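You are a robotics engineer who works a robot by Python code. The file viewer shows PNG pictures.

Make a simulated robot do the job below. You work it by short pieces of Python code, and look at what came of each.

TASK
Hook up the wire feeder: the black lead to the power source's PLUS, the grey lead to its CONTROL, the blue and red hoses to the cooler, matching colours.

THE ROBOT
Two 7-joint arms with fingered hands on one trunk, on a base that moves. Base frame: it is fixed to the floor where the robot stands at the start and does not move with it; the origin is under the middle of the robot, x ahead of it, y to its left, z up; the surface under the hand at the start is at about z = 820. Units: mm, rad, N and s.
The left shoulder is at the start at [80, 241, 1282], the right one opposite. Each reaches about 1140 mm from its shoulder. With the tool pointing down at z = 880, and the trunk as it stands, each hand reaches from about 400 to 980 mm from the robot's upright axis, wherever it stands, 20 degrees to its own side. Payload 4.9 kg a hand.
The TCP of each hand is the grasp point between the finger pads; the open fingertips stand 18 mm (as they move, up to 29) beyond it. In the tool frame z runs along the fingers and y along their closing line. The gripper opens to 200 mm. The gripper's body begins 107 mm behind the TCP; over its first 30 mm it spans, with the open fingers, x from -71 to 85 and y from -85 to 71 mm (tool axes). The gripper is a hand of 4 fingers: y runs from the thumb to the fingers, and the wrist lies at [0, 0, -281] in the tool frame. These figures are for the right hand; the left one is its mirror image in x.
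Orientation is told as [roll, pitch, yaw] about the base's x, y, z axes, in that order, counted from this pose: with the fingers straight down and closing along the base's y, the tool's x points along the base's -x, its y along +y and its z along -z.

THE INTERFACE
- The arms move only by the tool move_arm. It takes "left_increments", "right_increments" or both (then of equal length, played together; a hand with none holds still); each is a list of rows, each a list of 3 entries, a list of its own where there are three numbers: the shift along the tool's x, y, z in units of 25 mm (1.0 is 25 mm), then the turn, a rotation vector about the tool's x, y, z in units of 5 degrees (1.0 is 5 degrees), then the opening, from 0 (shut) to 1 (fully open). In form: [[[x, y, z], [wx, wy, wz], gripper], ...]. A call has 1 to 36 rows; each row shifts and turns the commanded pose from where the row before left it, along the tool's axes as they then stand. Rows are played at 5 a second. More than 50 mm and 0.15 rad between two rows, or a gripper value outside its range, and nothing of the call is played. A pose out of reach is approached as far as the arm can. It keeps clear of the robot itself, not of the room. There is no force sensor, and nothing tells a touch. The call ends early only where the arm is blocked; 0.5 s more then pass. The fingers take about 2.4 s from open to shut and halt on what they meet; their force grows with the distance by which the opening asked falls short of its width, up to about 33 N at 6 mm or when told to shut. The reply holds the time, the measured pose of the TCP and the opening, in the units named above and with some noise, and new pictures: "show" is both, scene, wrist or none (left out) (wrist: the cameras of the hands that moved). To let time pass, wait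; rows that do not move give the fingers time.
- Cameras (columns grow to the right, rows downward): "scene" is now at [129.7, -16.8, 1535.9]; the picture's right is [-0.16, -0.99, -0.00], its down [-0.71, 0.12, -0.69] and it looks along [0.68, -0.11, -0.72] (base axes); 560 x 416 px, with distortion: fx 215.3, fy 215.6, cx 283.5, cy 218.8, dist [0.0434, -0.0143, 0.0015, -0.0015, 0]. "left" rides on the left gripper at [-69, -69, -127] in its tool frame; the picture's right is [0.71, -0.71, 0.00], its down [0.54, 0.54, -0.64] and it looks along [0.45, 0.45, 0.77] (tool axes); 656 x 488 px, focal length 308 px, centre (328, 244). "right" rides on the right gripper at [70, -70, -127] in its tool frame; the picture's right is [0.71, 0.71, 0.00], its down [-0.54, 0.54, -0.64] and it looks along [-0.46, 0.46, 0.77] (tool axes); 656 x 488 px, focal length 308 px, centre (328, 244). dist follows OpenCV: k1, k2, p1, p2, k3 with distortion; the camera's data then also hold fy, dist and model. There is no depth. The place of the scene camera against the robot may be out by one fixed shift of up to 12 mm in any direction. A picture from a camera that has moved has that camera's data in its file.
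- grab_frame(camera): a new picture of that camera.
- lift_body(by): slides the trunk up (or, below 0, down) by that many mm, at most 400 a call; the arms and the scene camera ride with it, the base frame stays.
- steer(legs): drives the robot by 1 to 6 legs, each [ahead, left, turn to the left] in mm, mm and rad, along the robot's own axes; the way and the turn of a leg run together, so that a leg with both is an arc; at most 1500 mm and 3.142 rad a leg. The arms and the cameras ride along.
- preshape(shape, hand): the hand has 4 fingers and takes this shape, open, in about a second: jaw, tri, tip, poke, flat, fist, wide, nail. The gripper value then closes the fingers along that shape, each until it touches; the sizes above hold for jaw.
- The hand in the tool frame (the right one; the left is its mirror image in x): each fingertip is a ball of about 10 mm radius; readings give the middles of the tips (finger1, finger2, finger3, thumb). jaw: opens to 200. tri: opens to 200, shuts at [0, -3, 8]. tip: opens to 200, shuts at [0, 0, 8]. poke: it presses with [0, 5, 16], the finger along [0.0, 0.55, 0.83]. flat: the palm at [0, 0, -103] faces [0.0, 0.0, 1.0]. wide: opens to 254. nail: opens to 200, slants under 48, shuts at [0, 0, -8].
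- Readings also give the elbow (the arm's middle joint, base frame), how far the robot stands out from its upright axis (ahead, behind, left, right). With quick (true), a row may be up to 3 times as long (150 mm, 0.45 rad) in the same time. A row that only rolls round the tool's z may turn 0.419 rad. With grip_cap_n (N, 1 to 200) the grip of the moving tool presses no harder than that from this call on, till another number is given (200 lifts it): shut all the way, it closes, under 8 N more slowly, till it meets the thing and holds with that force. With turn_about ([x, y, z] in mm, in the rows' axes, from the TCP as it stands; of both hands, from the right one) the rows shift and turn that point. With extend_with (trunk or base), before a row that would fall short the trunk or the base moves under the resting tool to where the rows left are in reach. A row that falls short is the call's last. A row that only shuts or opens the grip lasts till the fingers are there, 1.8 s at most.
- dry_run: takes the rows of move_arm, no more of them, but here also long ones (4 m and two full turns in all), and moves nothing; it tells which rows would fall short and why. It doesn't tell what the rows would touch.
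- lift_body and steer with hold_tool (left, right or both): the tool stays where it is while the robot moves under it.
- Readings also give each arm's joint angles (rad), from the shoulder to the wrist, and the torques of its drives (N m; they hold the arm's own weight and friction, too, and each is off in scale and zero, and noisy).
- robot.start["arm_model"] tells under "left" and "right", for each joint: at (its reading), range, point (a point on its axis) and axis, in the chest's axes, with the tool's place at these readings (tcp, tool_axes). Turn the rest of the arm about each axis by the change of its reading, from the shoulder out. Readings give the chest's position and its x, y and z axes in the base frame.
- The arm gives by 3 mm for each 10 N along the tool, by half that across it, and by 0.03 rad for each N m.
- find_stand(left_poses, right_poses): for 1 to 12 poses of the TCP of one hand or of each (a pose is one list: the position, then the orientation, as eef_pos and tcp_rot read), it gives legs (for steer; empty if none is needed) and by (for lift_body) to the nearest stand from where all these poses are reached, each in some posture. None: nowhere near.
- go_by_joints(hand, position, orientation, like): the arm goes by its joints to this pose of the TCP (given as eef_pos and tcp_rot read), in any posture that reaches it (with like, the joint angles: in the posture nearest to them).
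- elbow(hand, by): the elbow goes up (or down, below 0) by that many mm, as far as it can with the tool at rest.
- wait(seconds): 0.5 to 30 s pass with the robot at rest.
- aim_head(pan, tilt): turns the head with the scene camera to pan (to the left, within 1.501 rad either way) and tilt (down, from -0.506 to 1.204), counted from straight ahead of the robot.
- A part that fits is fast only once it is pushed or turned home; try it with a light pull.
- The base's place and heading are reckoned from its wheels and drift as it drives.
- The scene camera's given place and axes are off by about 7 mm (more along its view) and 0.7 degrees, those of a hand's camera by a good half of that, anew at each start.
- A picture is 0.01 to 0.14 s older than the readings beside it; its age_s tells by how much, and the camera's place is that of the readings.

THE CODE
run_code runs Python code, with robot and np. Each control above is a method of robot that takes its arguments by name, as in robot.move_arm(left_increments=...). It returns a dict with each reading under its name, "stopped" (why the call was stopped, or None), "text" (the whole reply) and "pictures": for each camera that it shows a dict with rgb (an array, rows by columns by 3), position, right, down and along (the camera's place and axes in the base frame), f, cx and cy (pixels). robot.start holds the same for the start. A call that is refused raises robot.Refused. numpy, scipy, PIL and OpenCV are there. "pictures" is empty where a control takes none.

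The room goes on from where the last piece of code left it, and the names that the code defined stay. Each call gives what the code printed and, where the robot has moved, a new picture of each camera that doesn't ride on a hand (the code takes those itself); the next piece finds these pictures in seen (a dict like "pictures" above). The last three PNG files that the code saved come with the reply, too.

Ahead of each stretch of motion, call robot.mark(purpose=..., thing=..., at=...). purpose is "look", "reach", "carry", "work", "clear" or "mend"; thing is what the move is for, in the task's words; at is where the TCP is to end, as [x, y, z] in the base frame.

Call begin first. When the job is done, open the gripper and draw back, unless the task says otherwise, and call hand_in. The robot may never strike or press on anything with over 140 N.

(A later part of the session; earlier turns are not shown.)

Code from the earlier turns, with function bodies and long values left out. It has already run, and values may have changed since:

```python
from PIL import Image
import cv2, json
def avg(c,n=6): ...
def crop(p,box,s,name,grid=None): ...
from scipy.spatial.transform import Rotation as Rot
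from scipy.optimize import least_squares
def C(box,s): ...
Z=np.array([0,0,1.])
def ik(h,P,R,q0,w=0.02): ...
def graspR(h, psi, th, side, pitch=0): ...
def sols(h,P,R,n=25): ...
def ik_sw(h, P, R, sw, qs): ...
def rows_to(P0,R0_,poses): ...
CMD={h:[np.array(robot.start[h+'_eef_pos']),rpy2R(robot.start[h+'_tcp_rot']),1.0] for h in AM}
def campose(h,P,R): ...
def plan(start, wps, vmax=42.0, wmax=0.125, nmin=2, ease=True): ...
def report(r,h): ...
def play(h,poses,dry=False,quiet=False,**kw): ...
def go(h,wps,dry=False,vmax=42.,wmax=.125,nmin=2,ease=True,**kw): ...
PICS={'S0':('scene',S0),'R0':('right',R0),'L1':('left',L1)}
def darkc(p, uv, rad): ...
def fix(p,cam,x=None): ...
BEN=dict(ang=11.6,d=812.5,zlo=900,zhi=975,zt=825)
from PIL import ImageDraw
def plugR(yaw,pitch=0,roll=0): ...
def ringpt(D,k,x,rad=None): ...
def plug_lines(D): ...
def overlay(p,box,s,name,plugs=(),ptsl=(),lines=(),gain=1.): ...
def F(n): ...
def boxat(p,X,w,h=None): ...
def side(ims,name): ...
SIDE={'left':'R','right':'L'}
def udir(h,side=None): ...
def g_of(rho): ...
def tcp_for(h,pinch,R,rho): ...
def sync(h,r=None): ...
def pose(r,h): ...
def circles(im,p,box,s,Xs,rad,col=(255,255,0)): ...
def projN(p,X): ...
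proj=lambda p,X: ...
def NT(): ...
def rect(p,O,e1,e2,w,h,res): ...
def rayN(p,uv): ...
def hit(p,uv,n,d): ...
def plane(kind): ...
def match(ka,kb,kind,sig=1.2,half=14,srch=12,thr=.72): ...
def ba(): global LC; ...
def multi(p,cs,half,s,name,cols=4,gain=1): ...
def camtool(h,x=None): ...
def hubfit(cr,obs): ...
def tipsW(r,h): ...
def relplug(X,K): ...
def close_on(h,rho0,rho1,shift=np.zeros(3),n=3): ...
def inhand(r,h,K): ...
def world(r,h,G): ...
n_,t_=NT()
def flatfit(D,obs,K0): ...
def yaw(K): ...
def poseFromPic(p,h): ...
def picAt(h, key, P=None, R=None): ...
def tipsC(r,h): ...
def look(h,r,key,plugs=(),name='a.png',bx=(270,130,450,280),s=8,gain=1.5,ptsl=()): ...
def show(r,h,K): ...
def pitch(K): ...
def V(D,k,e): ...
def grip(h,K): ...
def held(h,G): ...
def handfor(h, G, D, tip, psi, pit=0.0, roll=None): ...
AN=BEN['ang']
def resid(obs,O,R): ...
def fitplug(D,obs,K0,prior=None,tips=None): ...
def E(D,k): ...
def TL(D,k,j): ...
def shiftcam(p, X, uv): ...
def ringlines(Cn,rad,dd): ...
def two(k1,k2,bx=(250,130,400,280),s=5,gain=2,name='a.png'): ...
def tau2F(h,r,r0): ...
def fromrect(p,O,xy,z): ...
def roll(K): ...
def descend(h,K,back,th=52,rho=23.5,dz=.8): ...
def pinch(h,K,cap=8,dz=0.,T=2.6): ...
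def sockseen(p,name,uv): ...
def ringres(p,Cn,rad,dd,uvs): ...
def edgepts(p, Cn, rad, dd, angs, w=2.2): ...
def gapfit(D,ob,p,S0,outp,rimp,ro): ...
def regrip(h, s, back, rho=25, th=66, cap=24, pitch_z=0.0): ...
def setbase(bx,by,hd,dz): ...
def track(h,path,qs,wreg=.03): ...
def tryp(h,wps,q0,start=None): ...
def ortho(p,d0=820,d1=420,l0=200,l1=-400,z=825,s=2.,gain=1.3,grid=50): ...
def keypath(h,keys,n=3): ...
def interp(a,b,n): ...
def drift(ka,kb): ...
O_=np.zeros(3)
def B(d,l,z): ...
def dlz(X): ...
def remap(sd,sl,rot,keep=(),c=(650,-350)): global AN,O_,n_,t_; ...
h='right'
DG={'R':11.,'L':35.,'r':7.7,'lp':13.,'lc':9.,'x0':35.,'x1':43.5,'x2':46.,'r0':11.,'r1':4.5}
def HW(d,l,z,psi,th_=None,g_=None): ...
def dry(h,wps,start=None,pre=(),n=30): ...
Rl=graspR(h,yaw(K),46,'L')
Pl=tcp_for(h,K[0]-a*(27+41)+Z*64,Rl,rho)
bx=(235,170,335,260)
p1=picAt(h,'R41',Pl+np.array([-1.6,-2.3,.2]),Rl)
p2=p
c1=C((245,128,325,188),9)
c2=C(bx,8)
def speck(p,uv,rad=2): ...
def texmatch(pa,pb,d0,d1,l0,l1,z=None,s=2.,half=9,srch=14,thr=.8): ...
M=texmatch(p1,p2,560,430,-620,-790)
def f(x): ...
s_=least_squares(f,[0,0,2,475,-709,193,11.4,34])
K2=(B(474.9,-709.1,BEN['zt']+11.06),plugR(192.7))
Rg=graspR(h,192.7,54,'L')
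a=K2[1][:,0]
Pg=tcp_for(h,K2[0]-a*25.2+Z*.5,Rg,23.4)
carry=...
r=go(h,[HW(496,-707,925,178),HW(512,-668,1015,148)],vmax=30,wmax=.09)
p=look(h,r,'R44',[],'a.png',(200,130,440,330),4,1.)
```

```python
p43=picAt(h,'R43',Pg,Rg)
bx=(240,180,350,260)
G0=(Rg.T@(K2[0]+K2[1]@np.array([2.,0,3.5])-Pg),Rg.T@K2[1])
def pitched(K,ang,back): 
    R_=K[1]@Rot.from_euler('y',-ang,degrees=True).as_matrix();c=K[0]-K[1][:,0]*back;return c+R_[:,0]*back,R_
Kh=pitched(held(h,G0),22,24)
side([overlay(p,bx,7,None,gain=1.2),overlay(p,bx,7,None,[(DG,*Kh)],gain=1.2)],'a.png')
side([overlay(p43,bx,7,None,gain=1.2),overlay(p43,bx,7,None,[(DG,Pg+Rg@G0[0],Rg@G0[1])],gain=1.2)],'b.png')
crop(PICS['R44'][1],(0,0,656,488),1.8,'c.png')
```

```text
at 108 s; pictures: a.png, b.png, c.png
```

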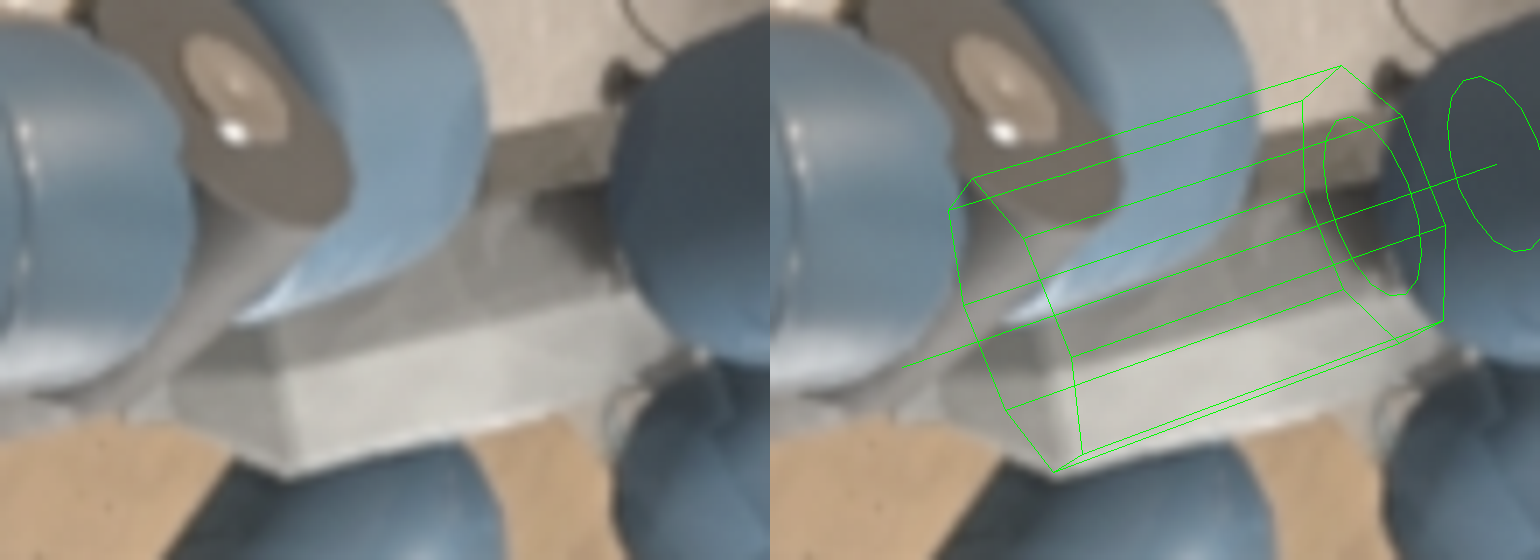

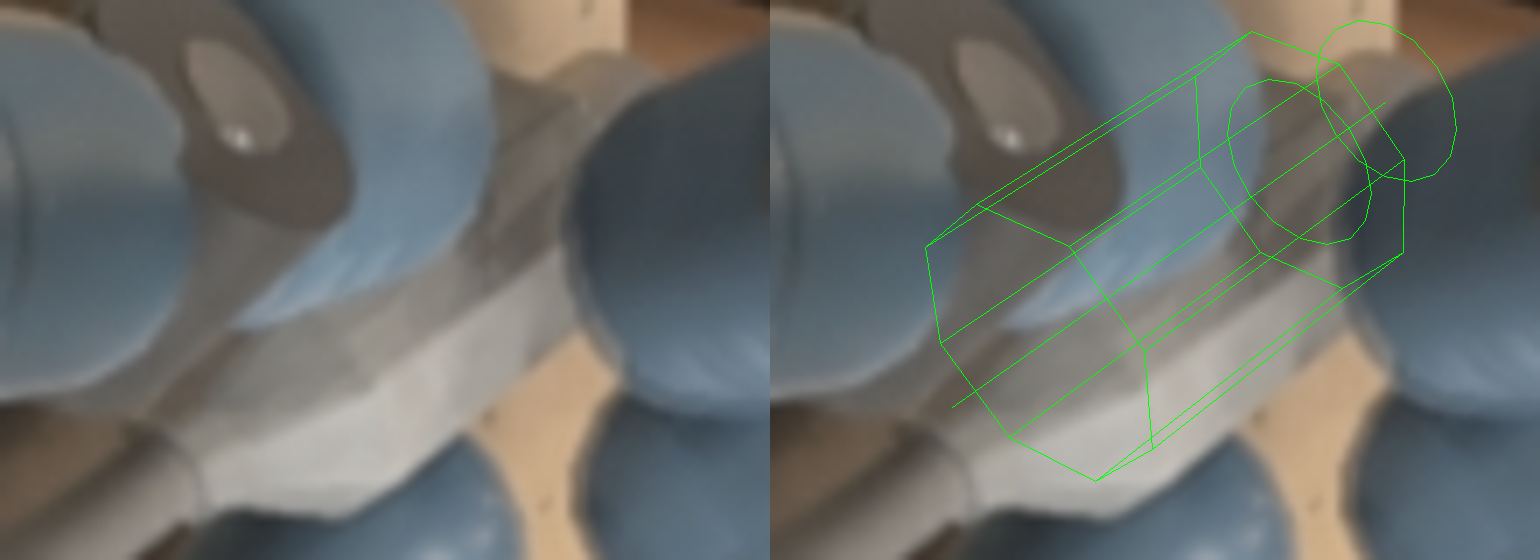

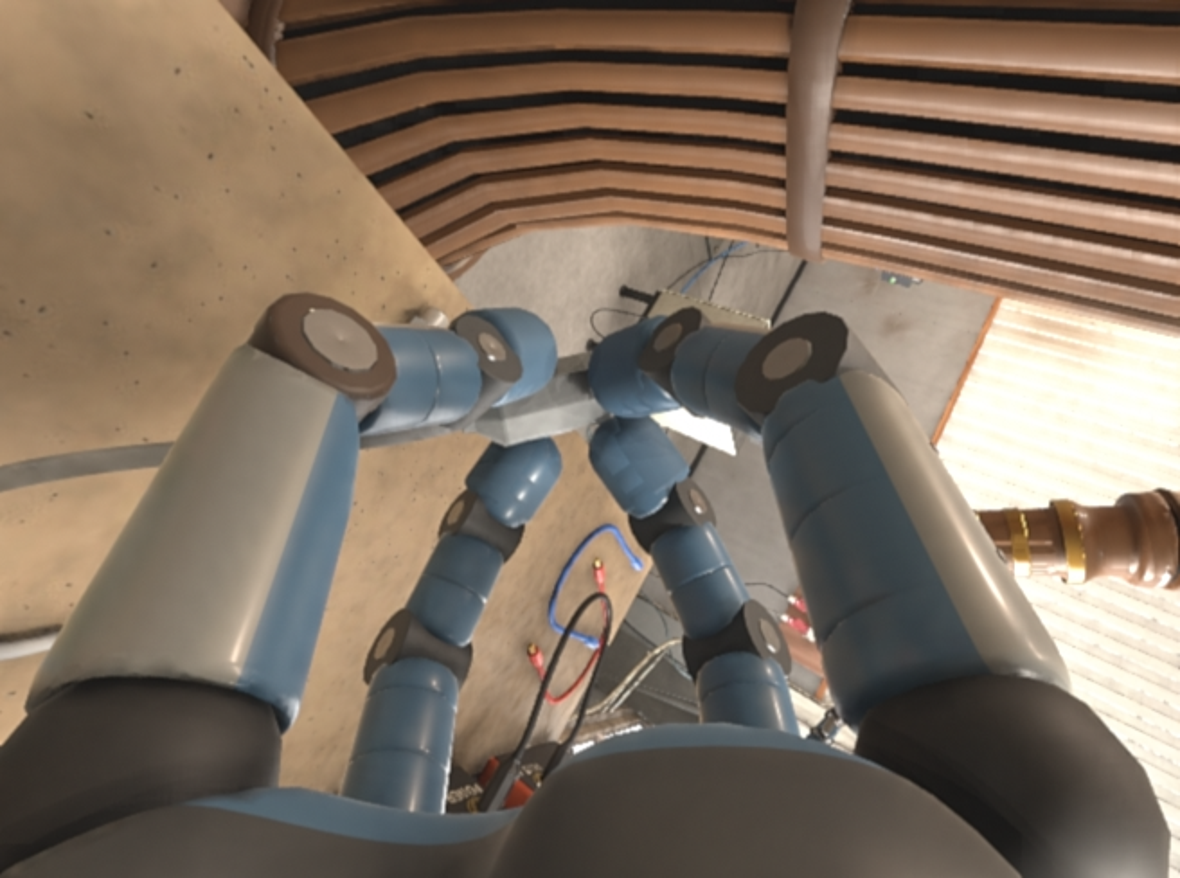

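```python
c=C(bx,7)
ob=[(p,ringpt(DG,0,-32),c(285,372)),(p,ringpt(DG,7,-32),c(292,478)),(p,ringpt(DG,0,0),c(640,290),.8),(p,ringpt(DG,7,0),c(690,365),2.),(p,E(DG,0),c(450,333)),(p,E(DG,7),c(540,415)),(p,E(DG,1),c(540,193)),(p,E(DG,2),c(540,122)),(p,ringpt(DG,1,-32),c(245,280),3)]
Kh=fitplug(DG,ob,Kh,prior=[8,3,8,25,15,10],tips=tipsC(r,h)[2:]);print(roll(Kh),relplug(tipsC(r,h),Kh).round(1))
side([overlay(p,bx,7,None,gain=1.2),overlay(p,bx,7,None,[(DG,*Kh)],gain=1.2)],'a.png')
```

```text
fit d [-2.79 -4.37  0.97 -1.93  1.16 -7.31] sd [0.54 0.43 0.65 1.36 1.36 0.97] res [ 1.   0.9 -1.8  0.6  3.4 -1.6 -3.   1.   0.3 -1.9 -1.2  1.9  0.1 -1.3 -0.1] yaw,pitch 153.3 20.8
0.9272510220552775 [[  0.8  16.2  19.6]
 [  4.6  -8.1  19.2]
 [-17.8 -18.7   0.6]
 [-23.3  18.6   2.4]]
at 108 s; pictures: a.png
```

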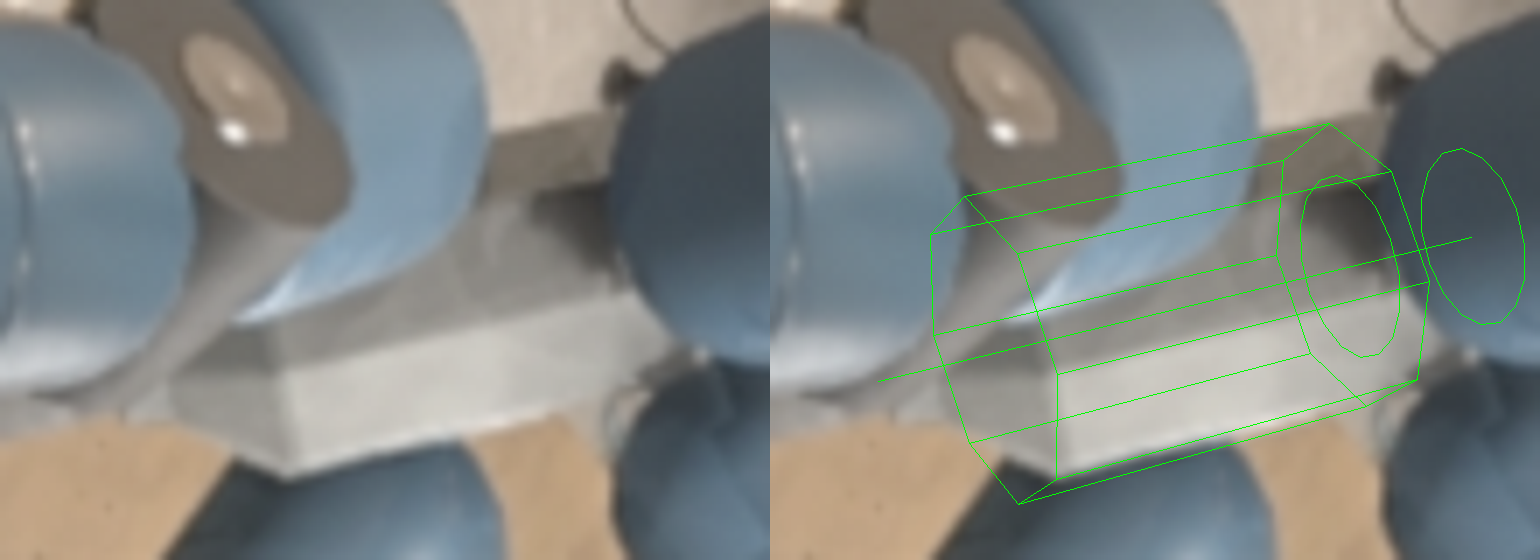

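```python
DG.update(x1=42.,r1=4.2)
for sh in (0,-1,1):
    k=lambda i:(i+sh)%8
    ob=[(p,ringpt(DG,k(0),-32),c(285,372)),(p,ringpt(DG,k(7),-32),c(292,478)),(p,E(DG,k(0)),c(450,333)),(p,E(DG,k(0)),c(625,293)),(p,E(DG,k(7)),c(480,430)),(p,E(DG,k(1)),c(540,193)),(p,E(DG,k(2)),c(540,122)),(p,TL(DG,k(0),1),c(170,385),.7),(p,TL(DG,k(7),1),c(176,424),.7)]
    K0=pitched(held(h,G0),22,24);K0=(K0[0],K0[1]@Rot.from_euler('x',45*sh,degrees=True).as_matrix())
    Kx=fitplug(DG,ob,K0,prior=[8,8,8,30,20,20],tips=tipsC(r,h)[2:]);print(sh,roll(Kx),relplug(tipsC(r,h),Kx).round(1).tolist())
    if sh==0:Kh=Kx
bx2=(215,175,365,275)
side([overlay(p,bx2,5,None,gain=1.2),overlay(p,bx2,5,None,[(DG,*Kh)],gain=1.2)],'a.png')
```

```text
fit d [  0.87   1.73  10.83  -5.06 -21.11   7.47] sd [0.24 0.63 0.94 1.19 1.54 1.06] res [-2.6  0.8  5.6 -2.1  0.6  0.5  0.6 -1.5  1.6 -3.7 -0.2 -2.3 -0.8 -0.5] yaw,pitch 172.3 42.4
0 -11.17207025207389 [[4.4, 9.4, 9.2], [1.7, -15.0, 7.9], [-28.0, -18.5, -0.5], [-23.0, 18.7, 2.7]]
fit d [  0.87  -6.44   8.89  -5.06 -20.21  -9.65] sd [0.24 0.32 1.09 1.19 1.78 0.59] res [-2.6  0.8  5.6 -2.1  0.6  0.5  0.6 -1.5  1.6 -3.7 -0.2 -2.3 -0.8 -0.5] yaw,pitch 172.3 42.4
-1 -56.17210099668005 [[4.4, 0.1, 13.2], [1.7, -16.2, -5.1], [-28.0, -12.7, -13.4], [-23.0, 11.3, 15.2]]
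fit d [ 0.87  8.89  6.44 -5.06 -9.65 20.21] sd [0.24 1.09 0.32 1.19 0.59 1.78] res [-2.6  0.8  5.6 -2.1  0.6  0.5  0.6 -1.5  1.6 -3.7 -0.2 -2.3 -0.8 -0.5] yaw,pitch 172.3 42.4
1 33.827910049918415 [[4.4, 13.2, -0.1], [1.7, -5.1, 16.2], [-28.0, -13.4, 12.7], [-23.0, 15.2, -11.3]]
at 108 s; pictures: a.png
```

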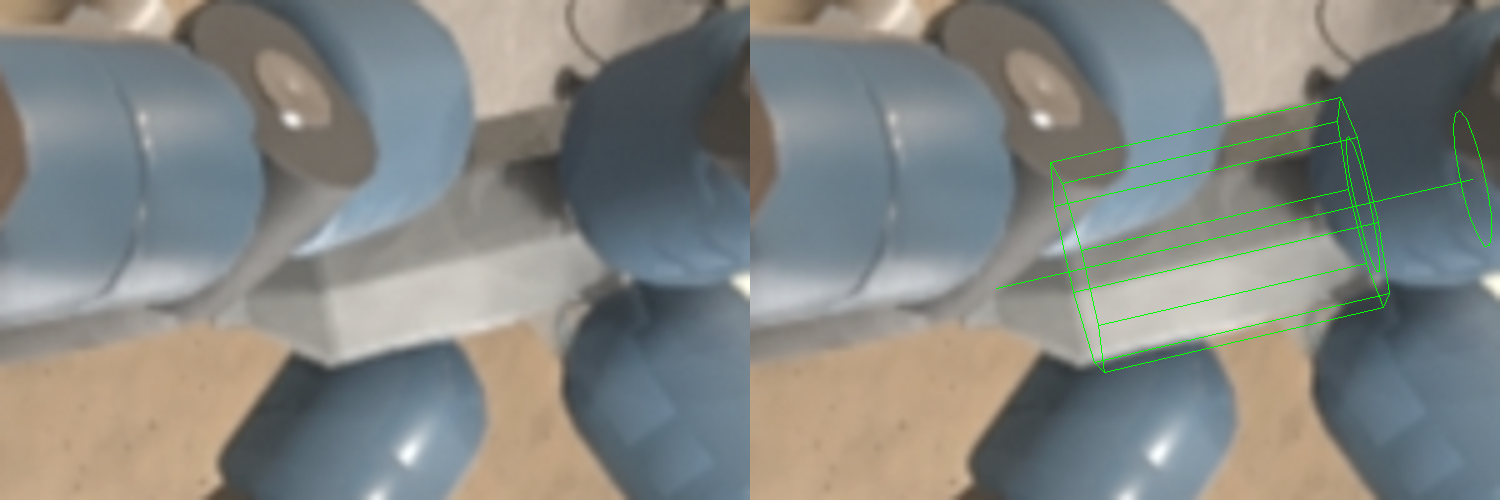

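```python
q2=dict(p2,position=p2['position']+B(-1.46,.44,2.02)-O_)
bx3=(238,215,300,258)
ln=lambda K_,Dx:[(K_[0]+K_[1]@a_,K_[0]+K_[1]@b_) for k in range(8) for a_,b_ in ((TL(Dx,k,0),TL(Dx,k,1)),(TL(Dx,k,1),TL(Dx,k+1,1)))]
DG.update(x1=39.,r1=4.6)
side([overlay(q2,bx3,12,None,gain=1.2),overlay(q2,bx3,12,None,[(DG,*K2)],lines=ln(K2,DG),gain=1.2)],'a.png')
bx4=(245,205,345,255)
im=overlay(p,bx4,15,None);A=np.array(im).astype(float);A=np.clip((A-70)*1.9,0,255).astype(np.uint8);Image.fromarray(A).save('b.png')
```

```text
at 108 s; pictures: a.png, b.png
```

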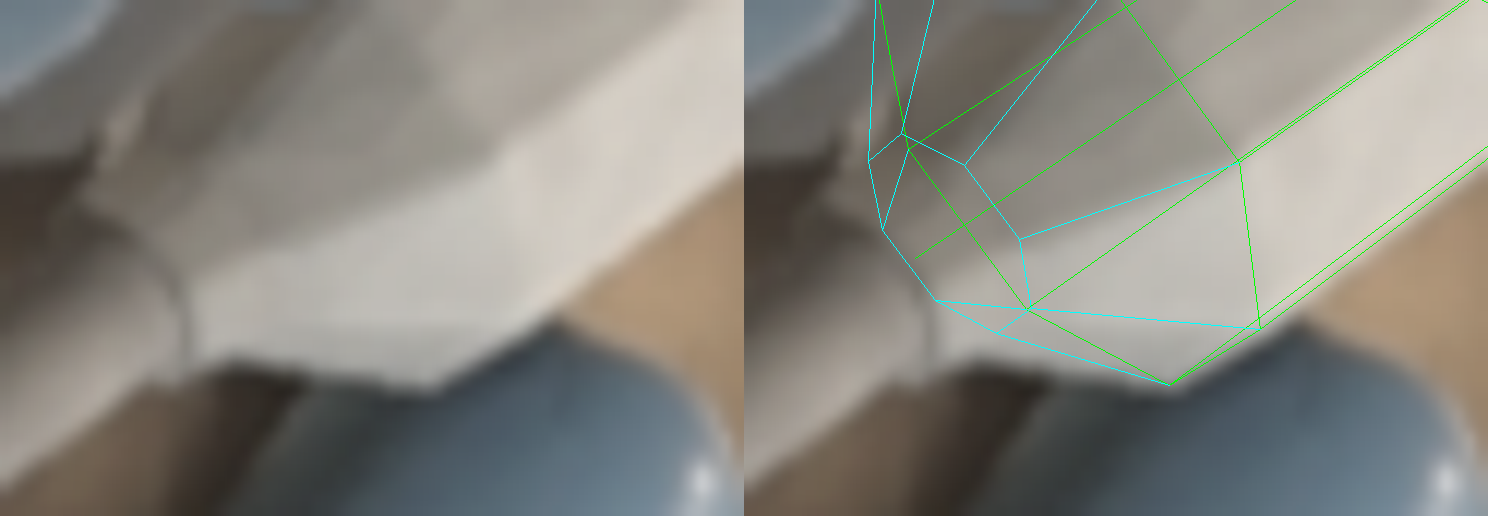

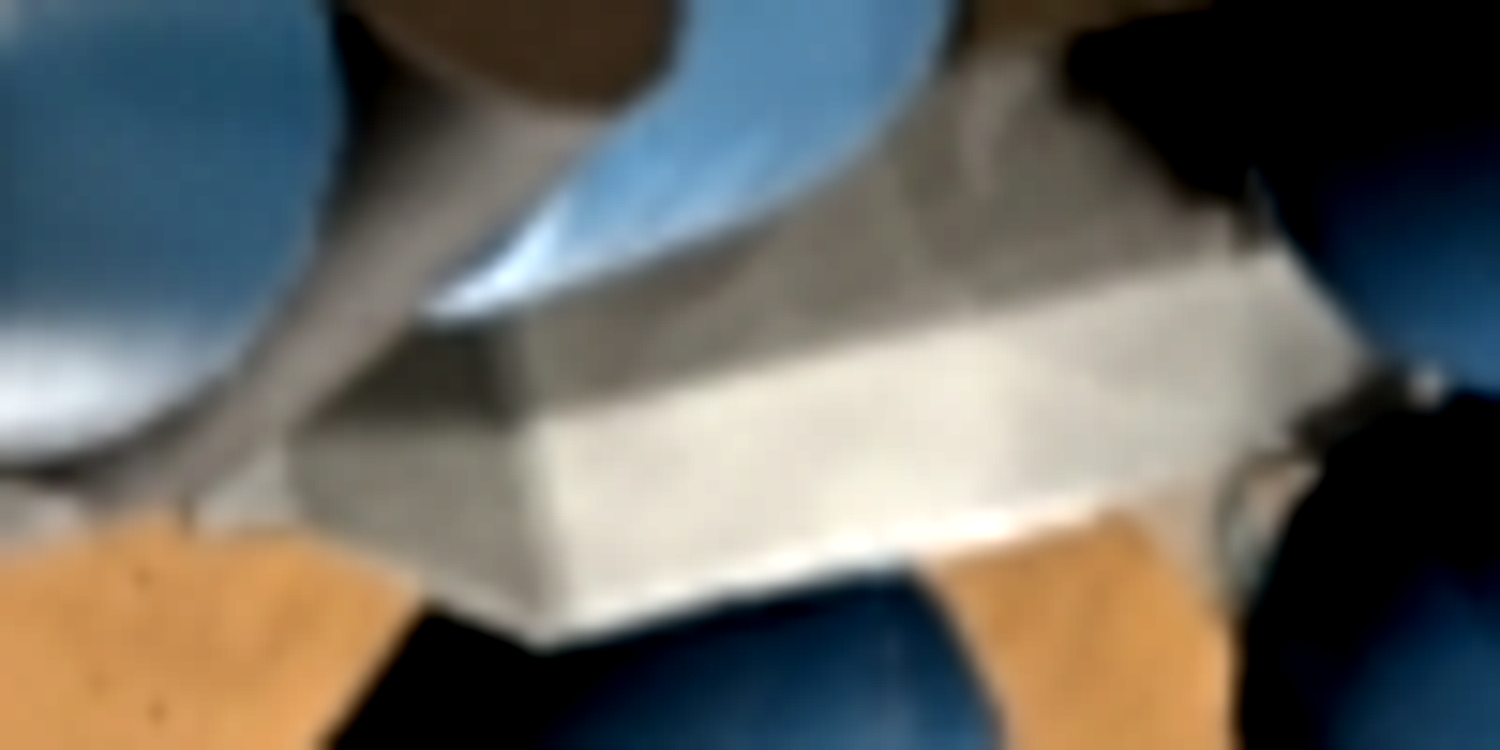

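```python
DG.update(x1=40.3,r1=4.9,x2=44.);c4=C(bx4,15)
ob=[(p,ringpt(DG,0,-32),c4(530,420)),(p,ringpt(DG,7,-32),c4(565,610)),(p,ringpt(DG,6,-32),c4(540,652),.7),(p,E(DG,0),c4(1150,272)),(p,E(DG,7),c4(1000,515),.6),(p,E(DG,6),c4(1000,545),.6),(p,E(DG,1),c(540,193)),(p,E(DG,2),c(540,122)),(p,TL(DG,0,1),c4(285,437),.6),(p,TL(DG,7,1),c4(295,505),.8)]
Kh=fitplug(DG,ob,pitched(held(h,G0),28,24),prior=[8,8,8,30,20,20],tips=tipsC(r,h)[2:]);print(roll(Kh),relplug(tipsC(r,h),Kh).round(1).tolist())
side([overlay(p,bx2,5,None,gain=1.2),overlay(p,bx2,5,None,[(DG,*Kh)],lines=ln(Kh,DG),gain=1.2)],'a.png')
side([overlay(F('S44'),(345,270,385,310),18,None,gain=1.2),overlay(F('S44'),(345,270,385,310),18,None,[(DG,*Kh)],gain=1.2)],'b.png')
```

```text
fit d [ 1.59 -1.29  2.9  -0.27 -7.1   1.6 ] sd [0.21 0.54 0.79 0.95 1.29 0.93] res [ 0.6 -0.7  0.1  1.8  0.9 -0.6  1.3  0.5 -0.4 -1.5 -0.2 -1.5 -1.6 -0.4  0.6 -0.8] yaw,pitch 163.1 35.1
-1.3101737359283367 [[3.0, 13.4, 14.2], [3.1, -11.2, 14.4], [-24.6, -18.6, 2.4], [-24.0, 19.1, 3.3]]
at 108 s; pictures: a.png, b.png
```

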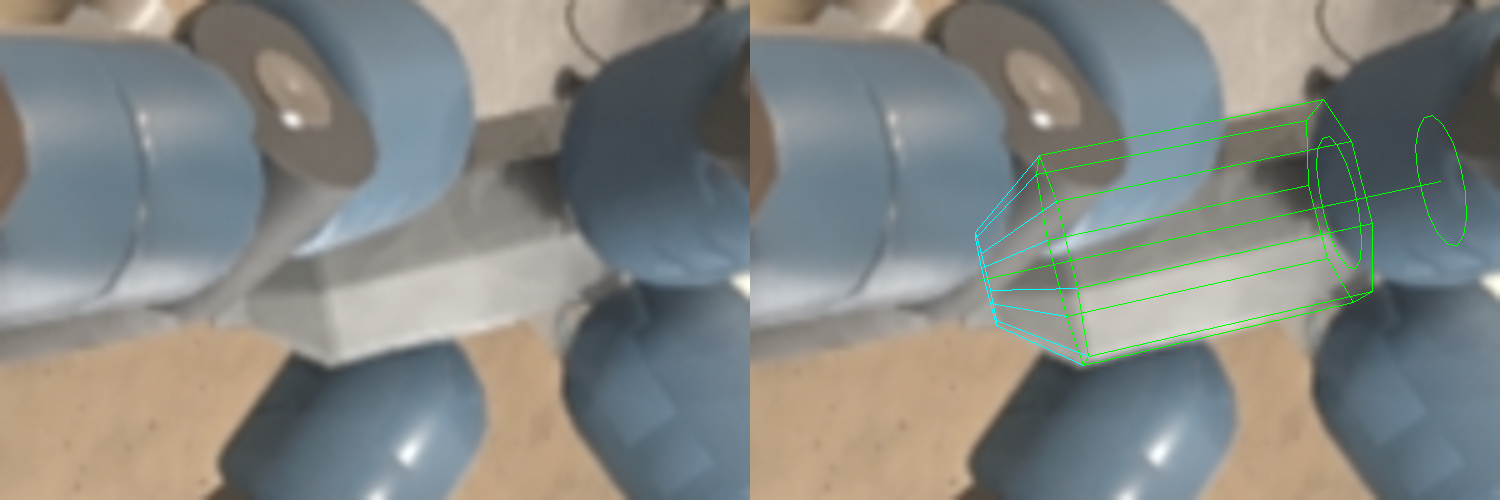

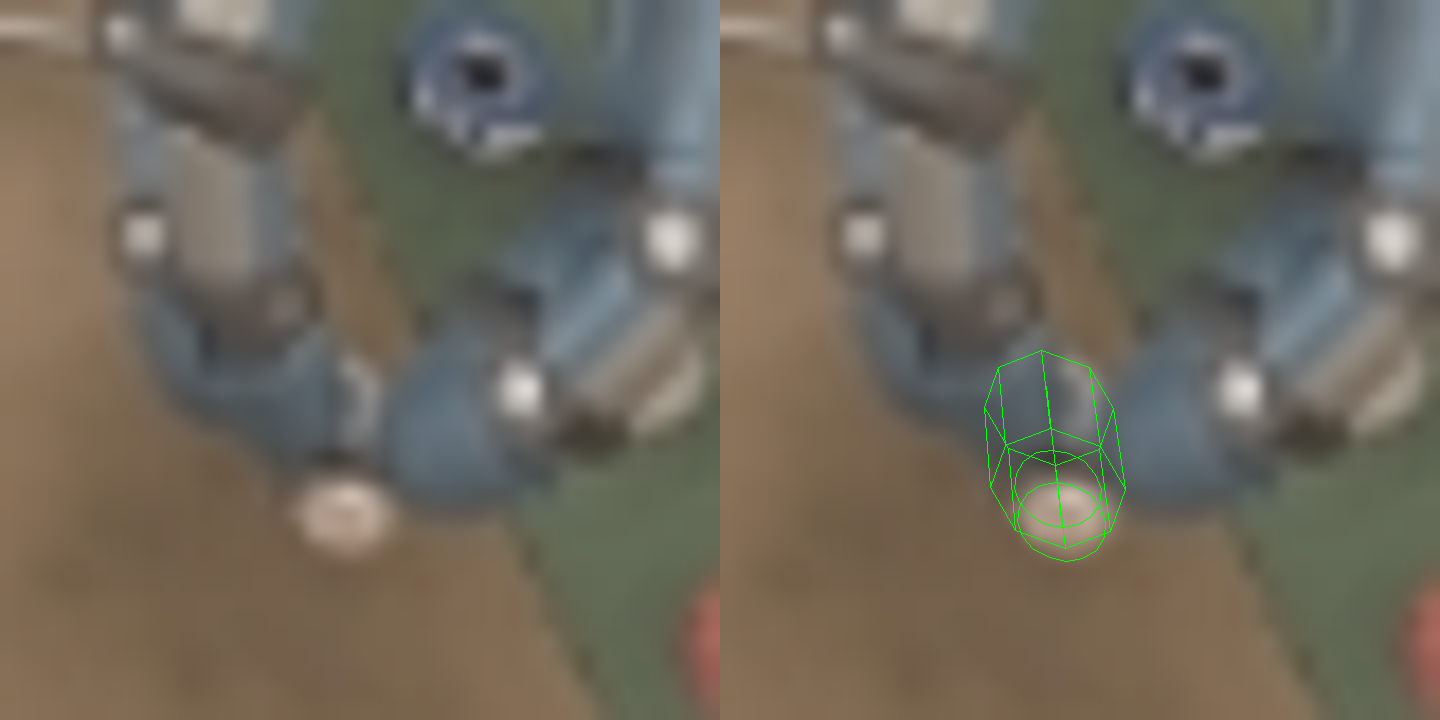

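```python
def handR(h,psi,th,phi,pit=0.):
    # plug heading psi (from the bench's normal), hand tilt th relative to the plug, rolled phi about the plug (top to the right)
    return Rot.from_euler('ZYX',[AN+psi,-pit,phi],degrees=True).as_matrix()@graspR(h,0,th,SIDE[h])
def HP(d,l,z,psi,th,phi,pit=0.,rho=18.,g_=None):
    R_=handR(h,psi,th,phi,pit);return (tcp_for(h,B(d,l,z),R_,rho),R_,CMD[h][2] if g_ is None else g_)
print(dlz(tipsC(r,h)[2:].mean(0)))
qr=np.array(r['right_joint angles'])
c1_=[HP(530,-620,1040,120,54,0),HP(585,-530,1070,85,54,15),HP(650,-400,1070,45,54,55),HP(700,-260,1060,10,54,100),HP(725,-130,1030,0,62,105),HP(745,-28,975,0,66,80),HP(790,-28,971,0,66,80)]
ps=dry(h,c1_,n=36)
o=track(h,[x[:2] for x in ps],qr)
for x,y in list(zip(o,ps))[1::2]: print(x[0].round(2),round(x[1],2),round(x[2],1),dlz(x[3]).round(),dlz(y[0]-y[1][:,2]*281).round())
```

```text
[ 516.62 -668.85  997.33]
34 ['right hand would fall short: row 27, 28, 29, 30 (row 27: joint 1, 5 at its end (1 is at the shoulder); short by 9.0 mm and 0.035 rad; another posture of the arm reaches the last pose; with extend_with the robot looks for a place from which the rows are in reach)']
[ 1.3   1.31 -1.96  1.72  2.14 -1.55 -1.21] 0.46 0.0 [ 318. -971. 1352.] [ 672. -811. 1206.]
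[ 1.38  1.31 -1.95  1.82  2.18 -1.4  -1.01] 0.49 0.0 [ 285. -982. 1353.] [ 642. -813. 1224.]
[ 1.4   1.32 -1.95  1.9   2.2  -1.24 -0.77] 0.46 0.0 [ 276. -985. 1357.] [ 627. -800. 1236.]
[ 1.4   1.34 -1.95  1.95  2.21 -1.07 -0.52] 0.47 0.0 [ 279. -986. 1363.] [ 618. -778. 1245.]
[ 1.36  1.36 -1.98  2.01  2.2  -0.87 -0.27] 0.51 0.0 [ 294. -984. 1371.] [ 611. -748. 1247.]
[ 1.32  1.37 -2.02  2.02  2.22 -0.71 -0.04] 0.54 0.0 [ 310. -980. 1373.] [ 608. -725. 1238.]
[ 1.29  1.36 -2.05  2.02  2.27 -0.58  0.14] 0.52 0.0 [ 324. -973. 1367.] [ 606. -706. 1223.]
[ 1.26  1.31 -2.07  2.01  2.34 -0.47  0.28] 0.49 0.0 [ 332. -964. 1348.] [ 603. -686. 1201.]
[ 1.25  1.2  -2.08  1.99  2.41 -0.38  0.35] 0.45 0.0 [ 330. -946. 1302.] [ 598. -659. 1168.]
[ 1.3   1.04 -2.08  1.96  2.47 -0.34  0.37] 0.39 0.0 [ 303. -919. 1236.] [ 583. -633. 1127.]
[ 1.37  0.85 -2.11  1.93  2.51 -0.3   0.37] 0.35 0.0 [ 265. -877. 1170.] [ 562. -600. 1087.]
[ 1.49  0.64 -2.17  1.91  2.51 -0.23  0.36] 0.35 0.0 [ 220. -812. 1108.] [ 536. -549. 1052.]
[ 1.71  0.39 -2.34  1.87  2.57 -0.13  0.23] 0.16 0.5 [ 178. -712. 1056.] [ 508. -463. 1025.]
[ 1.87  0.16 -2.5   1.76  2.86 -0.03 -0.18] 0.0 36.4 [ 180. -610. 1034.] [ 483. -338. 1002.]
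[ 1.44  0.   -2.26  1.56  1.32  0.38  1.17] 0.31 0.5 [ 196. -538. 1034.] [ 480. -238.  988.]
[ 1.43 -0.15 -2.19  1.47  1.5   0.34  0.68] 0.37 0.1 [ 189. -475. 1042.] [ 484. -187.  997.]
[ 1.57 -0.34 -2.12  1.31  1.26  0.19  0.67] 0.3 0.1 [ 203. -400. 1066.] [ 533. -160.  994.]
at 108 s; pictures: scene
```

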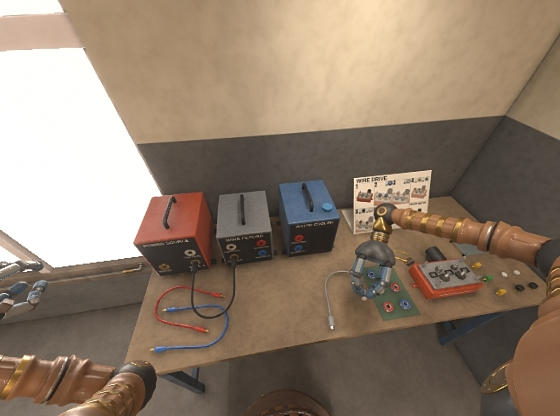

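```python
V={}
V['a']=[HP(530,-620,1040,120,54,0),HP(590,-535,1070,88,54,0),HP(665,-385,1065,45,54,0),HP(712,-255,1045,14,54,20),HP(725,-130,1030,0,60,105),HP(745,-28,975,0,66,80),HP(790,-28,971,0,66,80)]
V['b']=[HP(530,-620,1040,120,54,0),HP(600,-535,1070,88,54,0),HP(690,-400,1080,45,54,20),HP(735,-280,1080,14,54,60),HP(740,-130,1040,0,60,105),HP(750,-28,975,0,66,80),HP(790,-28,971,0,66,80)]
V['c']=[HP(530,-620,1040,120,54,0),HP(600,-535,1070,88,54,0),HP(690,-430,1070,40,54,0),HP(735,-350,1060,0,54,30),HP(740,-200,1040,-10,60,105),HP(750,-28,975,0,66,80),HP(790,-28,971,0,66,80)]
for k in V:
    print(k);ps=dry(h,V[k],n=36);o=track(h,[x[:2] for x in ps],qr)
    for x,y in list(zip(o,ps))[14::3]: print('  ',x[0].round(2),round(x[1],2),round(x[2],1),dlz(x[3]).round(),dlz(y[0]-y[1][:,2]*281).round())
for sw in (0,30,60,90):
    for q0 in ([-.5,.5,-.3,1.3,2.3,1.,0],[-.5,.5,-.3,1.3,-.8,-1.,2.5]):
        print(sw,[np.round(x,2) for x in ik_sw(h,*V['a'][-1][:2],sw,np.array(q0))])
```

```text
a
36 ['right hand would fall short: row 29, 30, 31, 32, 33, 34, 35, 36 (row 29: joint 1, 3, 7 at its end (1 is at the shoulder); short by 5.0 mm and 0.105 rad; another posture of the arm reaches the last pose; with extend_with the robot looks for a place from which the rows are in reach)']
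   [ 1.39  0.68 -1.95  2.34  0.5  -1.02  1.03] 0.23 0.1 [ 252. -826. 1123.] [ 507. -523. 1248.]
   [ 1.29  0.31 -1.88  2.24  0.15 -1.18  1.27] 0.32 0.0 [ 240. -675. 1051.] [ 511. -420. 1233.]
   [ 1.34  0.16 -2.02  2.11 -0.12 -0.97  1.76] 0.46 0.0 [ 216. -610. 1037.] [ 503. -350. 1184.]
   [ 1.47  0.21 -2.2   2.04 -0.2  -0.7   2.21] 0.37 0.0 [ 208. -635. 1039.] [ 495. -353. 1137.]
   [ 1.56  0.23 -2.33  1.94 -0.48 -0.41  2.81] 0.2 0.4 [ 198. -643. 1039.] [ 488. -349. 1082.]
   [ 1.87  0.14 -2.53  1.8  -0.45 -0.12  3.  ] 0.0 32.9 [ 182. -601. 1033.] [ 482. -322. 1019.]
   [ 1.42 -0.05 -2.21  1.54  1.44  0.31  0.92] 0.36 0.1 [ 194. -518. 1035.] [ 485. -226.  994.]
   [ 1.57 -0.33 -2.12  1.31  1.26  0.19  0.66] 0.3 0.1 [ 203. -400. 1066.] [ 533. -160.  994.]
b
35 ['every row is in reach']
   [ 0.91  1.75 -2.32  2.18  2.41  0.24  0.18] 0.25 0.1 [ 465. -900. 1532.] [ 579. -613. 1255.]
   [ 0.78  1.68 -2.33  2.18  2.59  0.5   0.36] 0.24 0.1 [ 505. -863. 1503.] [ 570. -555. 1234.]
   [ 0.78  1.51 -2.27  2.13  2.56  0.6   0.58] 0.29 0.1 [ 505. -859. 1426.] [ 564. -518. 1198.]
   [ 0.8   1.22 -2.19  2.05  2.45  0.69  0.73] 0.37 0.0 [ 477. -841. 1304.] [ 548. -464. 1147.]
   [ 0.83  0.88 -2.13  1.92  2.15  0.72  0.97] 0.43 0.0 [ 416. -788. 1179.] [ 523. -399. 1079.]
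   [ 0.62  0.59 -1.97  1.64  1.8   0.86  1.34] 0.59 0.0 [ 381. -674. 1100.] [ 499. -289. 1001.]
   [ 0.25  0.56 -1.72  1.48  2.04  0.96  0.9 ] 0.82 0.0 [ 402. -587. 1098.] [ 493. -194.  999.]
c
36 ['right hand would fall short: row 29, 30, 31, 32, 33, 34, 35, 36 (row 29: joint 1, 7 at its end (1 is at the shoulder); short by 13.0 mm and 0.122 rad; another posture of the arm reaches the last pose; with extend_with the robot looks for a place from which the rows are in reach)']
   [ 1.44  0.73 -1.92  2.32  0.51 -1.    1.09] 0.24 0.1 [ 244. -847. 1138.] [ 518. -558. 1252.]
   [ 1.46  0.46 -1.93  2.3   0.25 -1.13  1.34] 0.26 0.0 [ 226. -746. 1073.] [ 516. -502. 1242.]
   [ 1.52  0.27 -2.06  2.23 -0.07 -1.07  1.81] 0.34 0.0 [ 209. -665. 1044.] [ 509. -433. 1212.]
   [ 1.53  0.34 -2.18  2.16 -0.25 -0.84  2.36] 0.34 0.0 [ 207. -693. 1052.] [ 497. -419. 1165.]
   [ 1.65  0.33 -2.35  2.06 -0.54 -0.57  2.91] 0.09 0.5 [ 188. -689. 1049.] [ 485. -406. 1108.]
   [ 1.87  0.22 -2.46  1.94 -0.45 -0.29  3.  ] 0.0 47.9 [ 173. -638. 1038.] [ 477. -368. 1041.]
   [ 1.03 -0.45 -1.36  1.56 -0.7   0.14  2.63] 0.37 0.1 [ 106. -387. 1075.] [ 483. -231.  996.]
   [ 1.4  -0.55 -1.66  1.31 -0.86  0.11  2.5 ] 0.46 0.0 [ 170. -329. 1101.] [ 533. -160.  994.]
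0 [array([-0.84,  0.22, -0.  ,  1.31,  1.65,  0.43,  0.57]), np.float64(1.03), array([ 354.77, -393.85, 1053.4 ]), np.float64(0.0)]
0 [array([-0.84,  0.22,  0.  ,  1.31, -1.49, -0.43,  3.72]), np.float64(-0.71), array([ 354.77, -393.84, 1053.4 ]), np.float64(0.0)]
30 [array([-0.01,  0.41, -1.22,  1.31,  1.95,  0.75,  0.71]), np.float64(0.92), array([ 464.7 , -431.03, 1076.24]), np.float64(0.0)]
30 [array([-0.01,  0.41, -1.22,  1.31, -1.2 , -0.75,  3.85]), np.float64(-0.85), array([ 464.7 , -431.  , 1076.25]), np.float64(0.0)]
60 [array([ 0.05,  0.71, -1.7 ,  1.31,  2.22,  1.03,  0.91]), np.float64(0.64), array([ 564.79, -422.63, 1138.75]), np.float64(0.0)]
60 [array([ 0.05,  0.71, -1.7 ,  1.31, -0.92, -1.03,  4.05]), np.float64(-1.05), array([ 564.78, -422.58, 1138.75]), np.float64(0.0)]
90 [array([-0.07,  1.  , -2.05,  1.31,  2.53,  1.26,  1.17]), np.float64(0.34), array([ 628.22, -370.84, 1224.21]), np.float64(0.0)]
90 [array([-0.07,  1.  , -2.05,  1.31, -0.62, -1.26,  4.31]), np.float64(-1.31), array([ 628.19, -370.8 , 1224.19]), np.float64(0.0)]
at 108 s; pictures: scene
```

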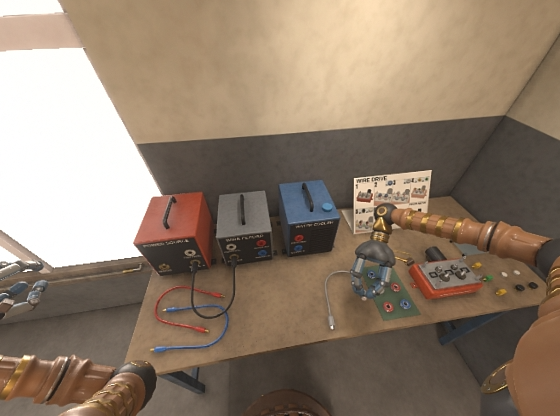

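```python
w1=V['b'][:4];ps1=plan(CMD[h],w1,vmax=36,wmax=.125);print(len(ps1))
ps2=plan(ps1[-1],V['b'][4:],vmax=80,wmax=.3,ease=False)
allp=ps1+ps2;print(len(allp));x=robot.dry_run(right_increments=rows_to(*CMD[h][:2],allp[:36]));print(x['text'])
if 'every row' in x['text']:
    r=play(h,ps1)
    p=look(h,r,'R45',[],'a.png',(200,130,440,330),4,1.)
    PICS['S45']=('scene',avg('scene',6));crop(PICS['S45'][1],(160,180,420,380),5,'b.png')
```

```text
24
30
every row is in reach
right fingertips at the last pose, as now bent (base frame): [[787.0, 130.0, 985.0], [789.0, 127.0, 962.0], [774.0, 149.0, 949.0], [772.0, 156.0, 985.0]]
right t 114.1 stopped None pos [ 788.9 -117.1 1088. ] err [ 1.77  0.98 -1.63] rot err deg [0.01 0.18 0.  ] w 30.5
  q [1.363, 0.473, -1.902, 2.098, 0.583, -0.627, 1.808] elbow [403.4, -671.8, 1075.2] chest z 1479.1
  tips [[25.1, -0.3, 7.5], [-0.2, 26.1, 7.9], [-24.6, -0.3, 7.3], [0.3, -25.1, 7.8]]
  cam-derived err [ 1.15  0.7  -0.84]
at 114 s; pictures: scene, a.png, b.png
```

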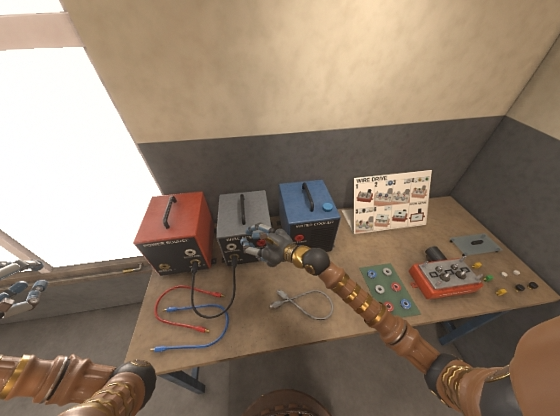

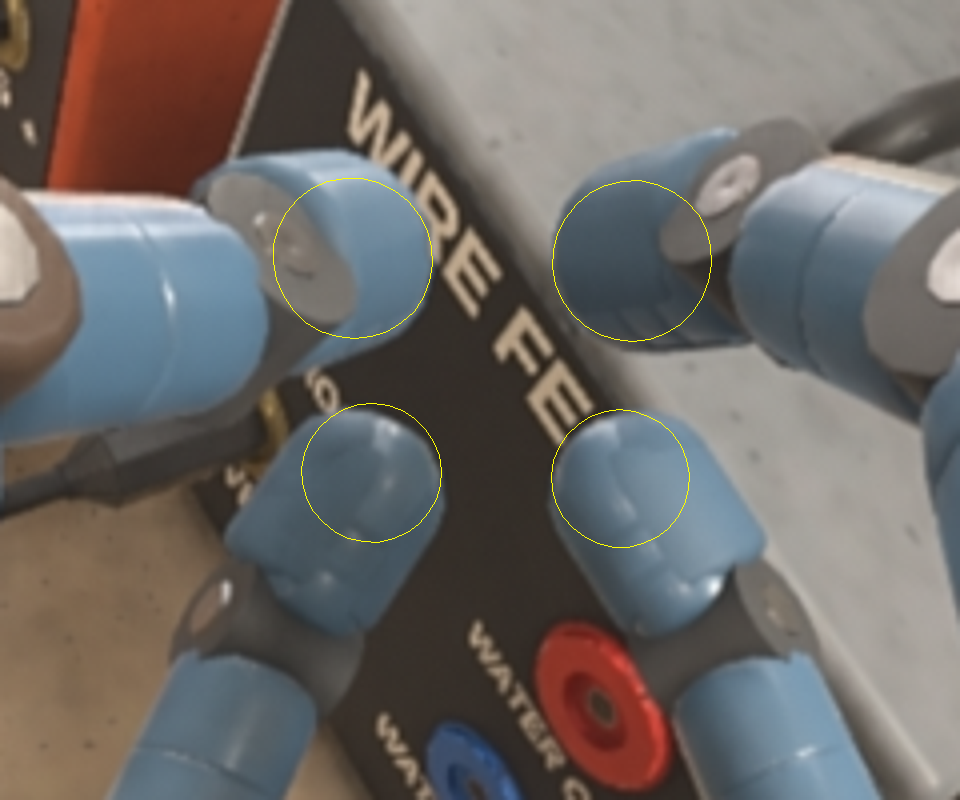

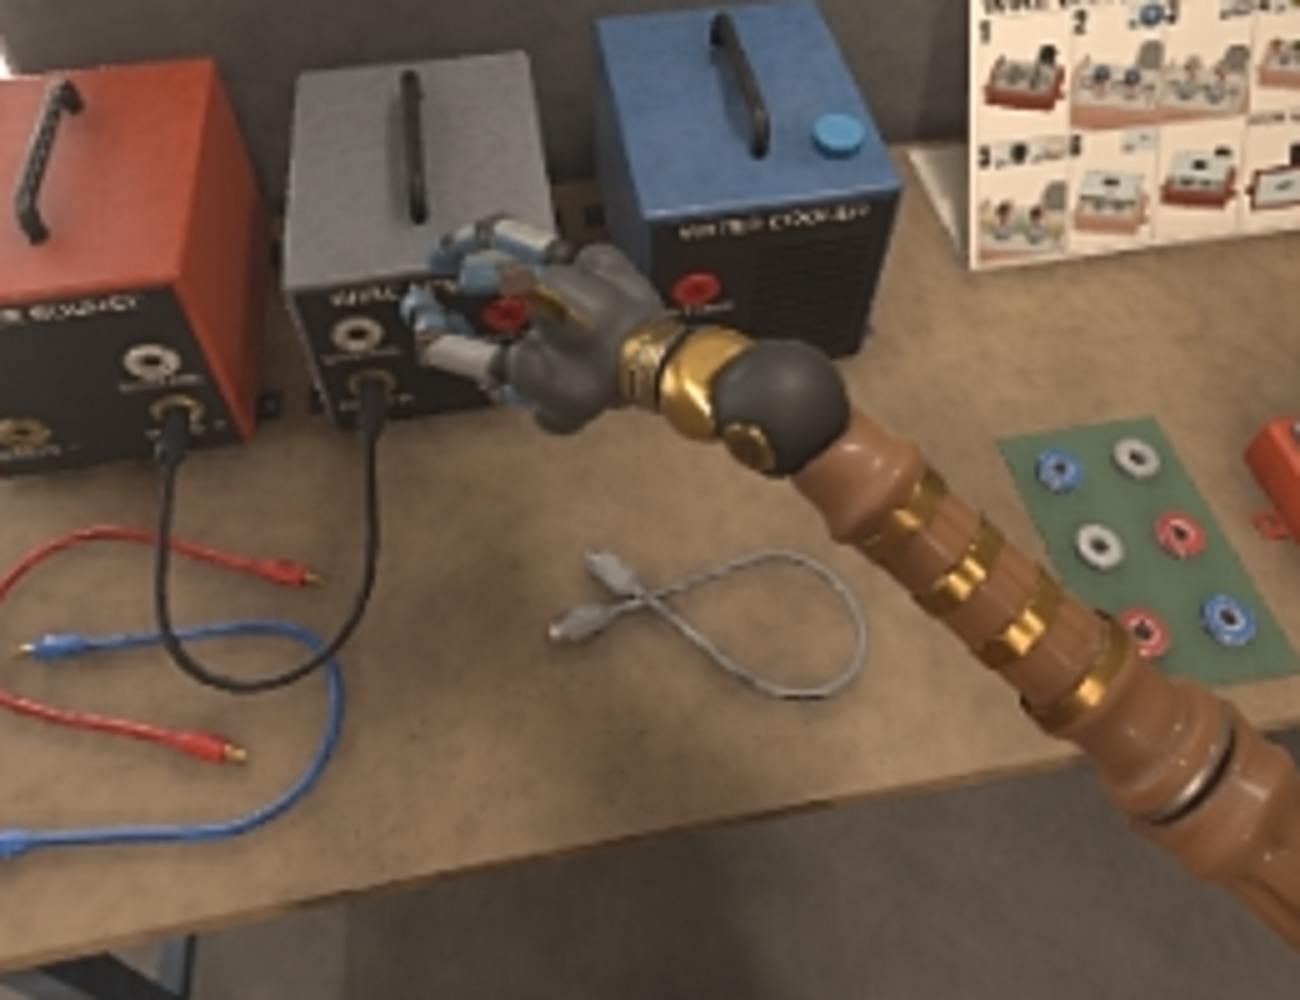

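```python
ortho(F('S45'),720,480,-280,-640,830,s=3.5,gain=1.1,grid=20).save('a.png')
ims=[]
for k in ['L9','L10','L11','L12','L22','L23','L26','L27','L28']:
    im=overlay(PICS[k][1],(290,150,440,280),3,None,gain=1.6);ImageDraw.Draw(im).text((3,3),k,fill=(255,255,0));ims.append(im)
im=Image.new('RGB',(450*3,390*3))
for i,x in enumerate(ims): im.paste(x,(i%3*450,i//3*390))
im.save('b.png');crop(PICS['R45'][1],(0,0,656,488),1.8,'c.png')
```

```text
at 114 s; pictures: a.png, b.png, c.png
```

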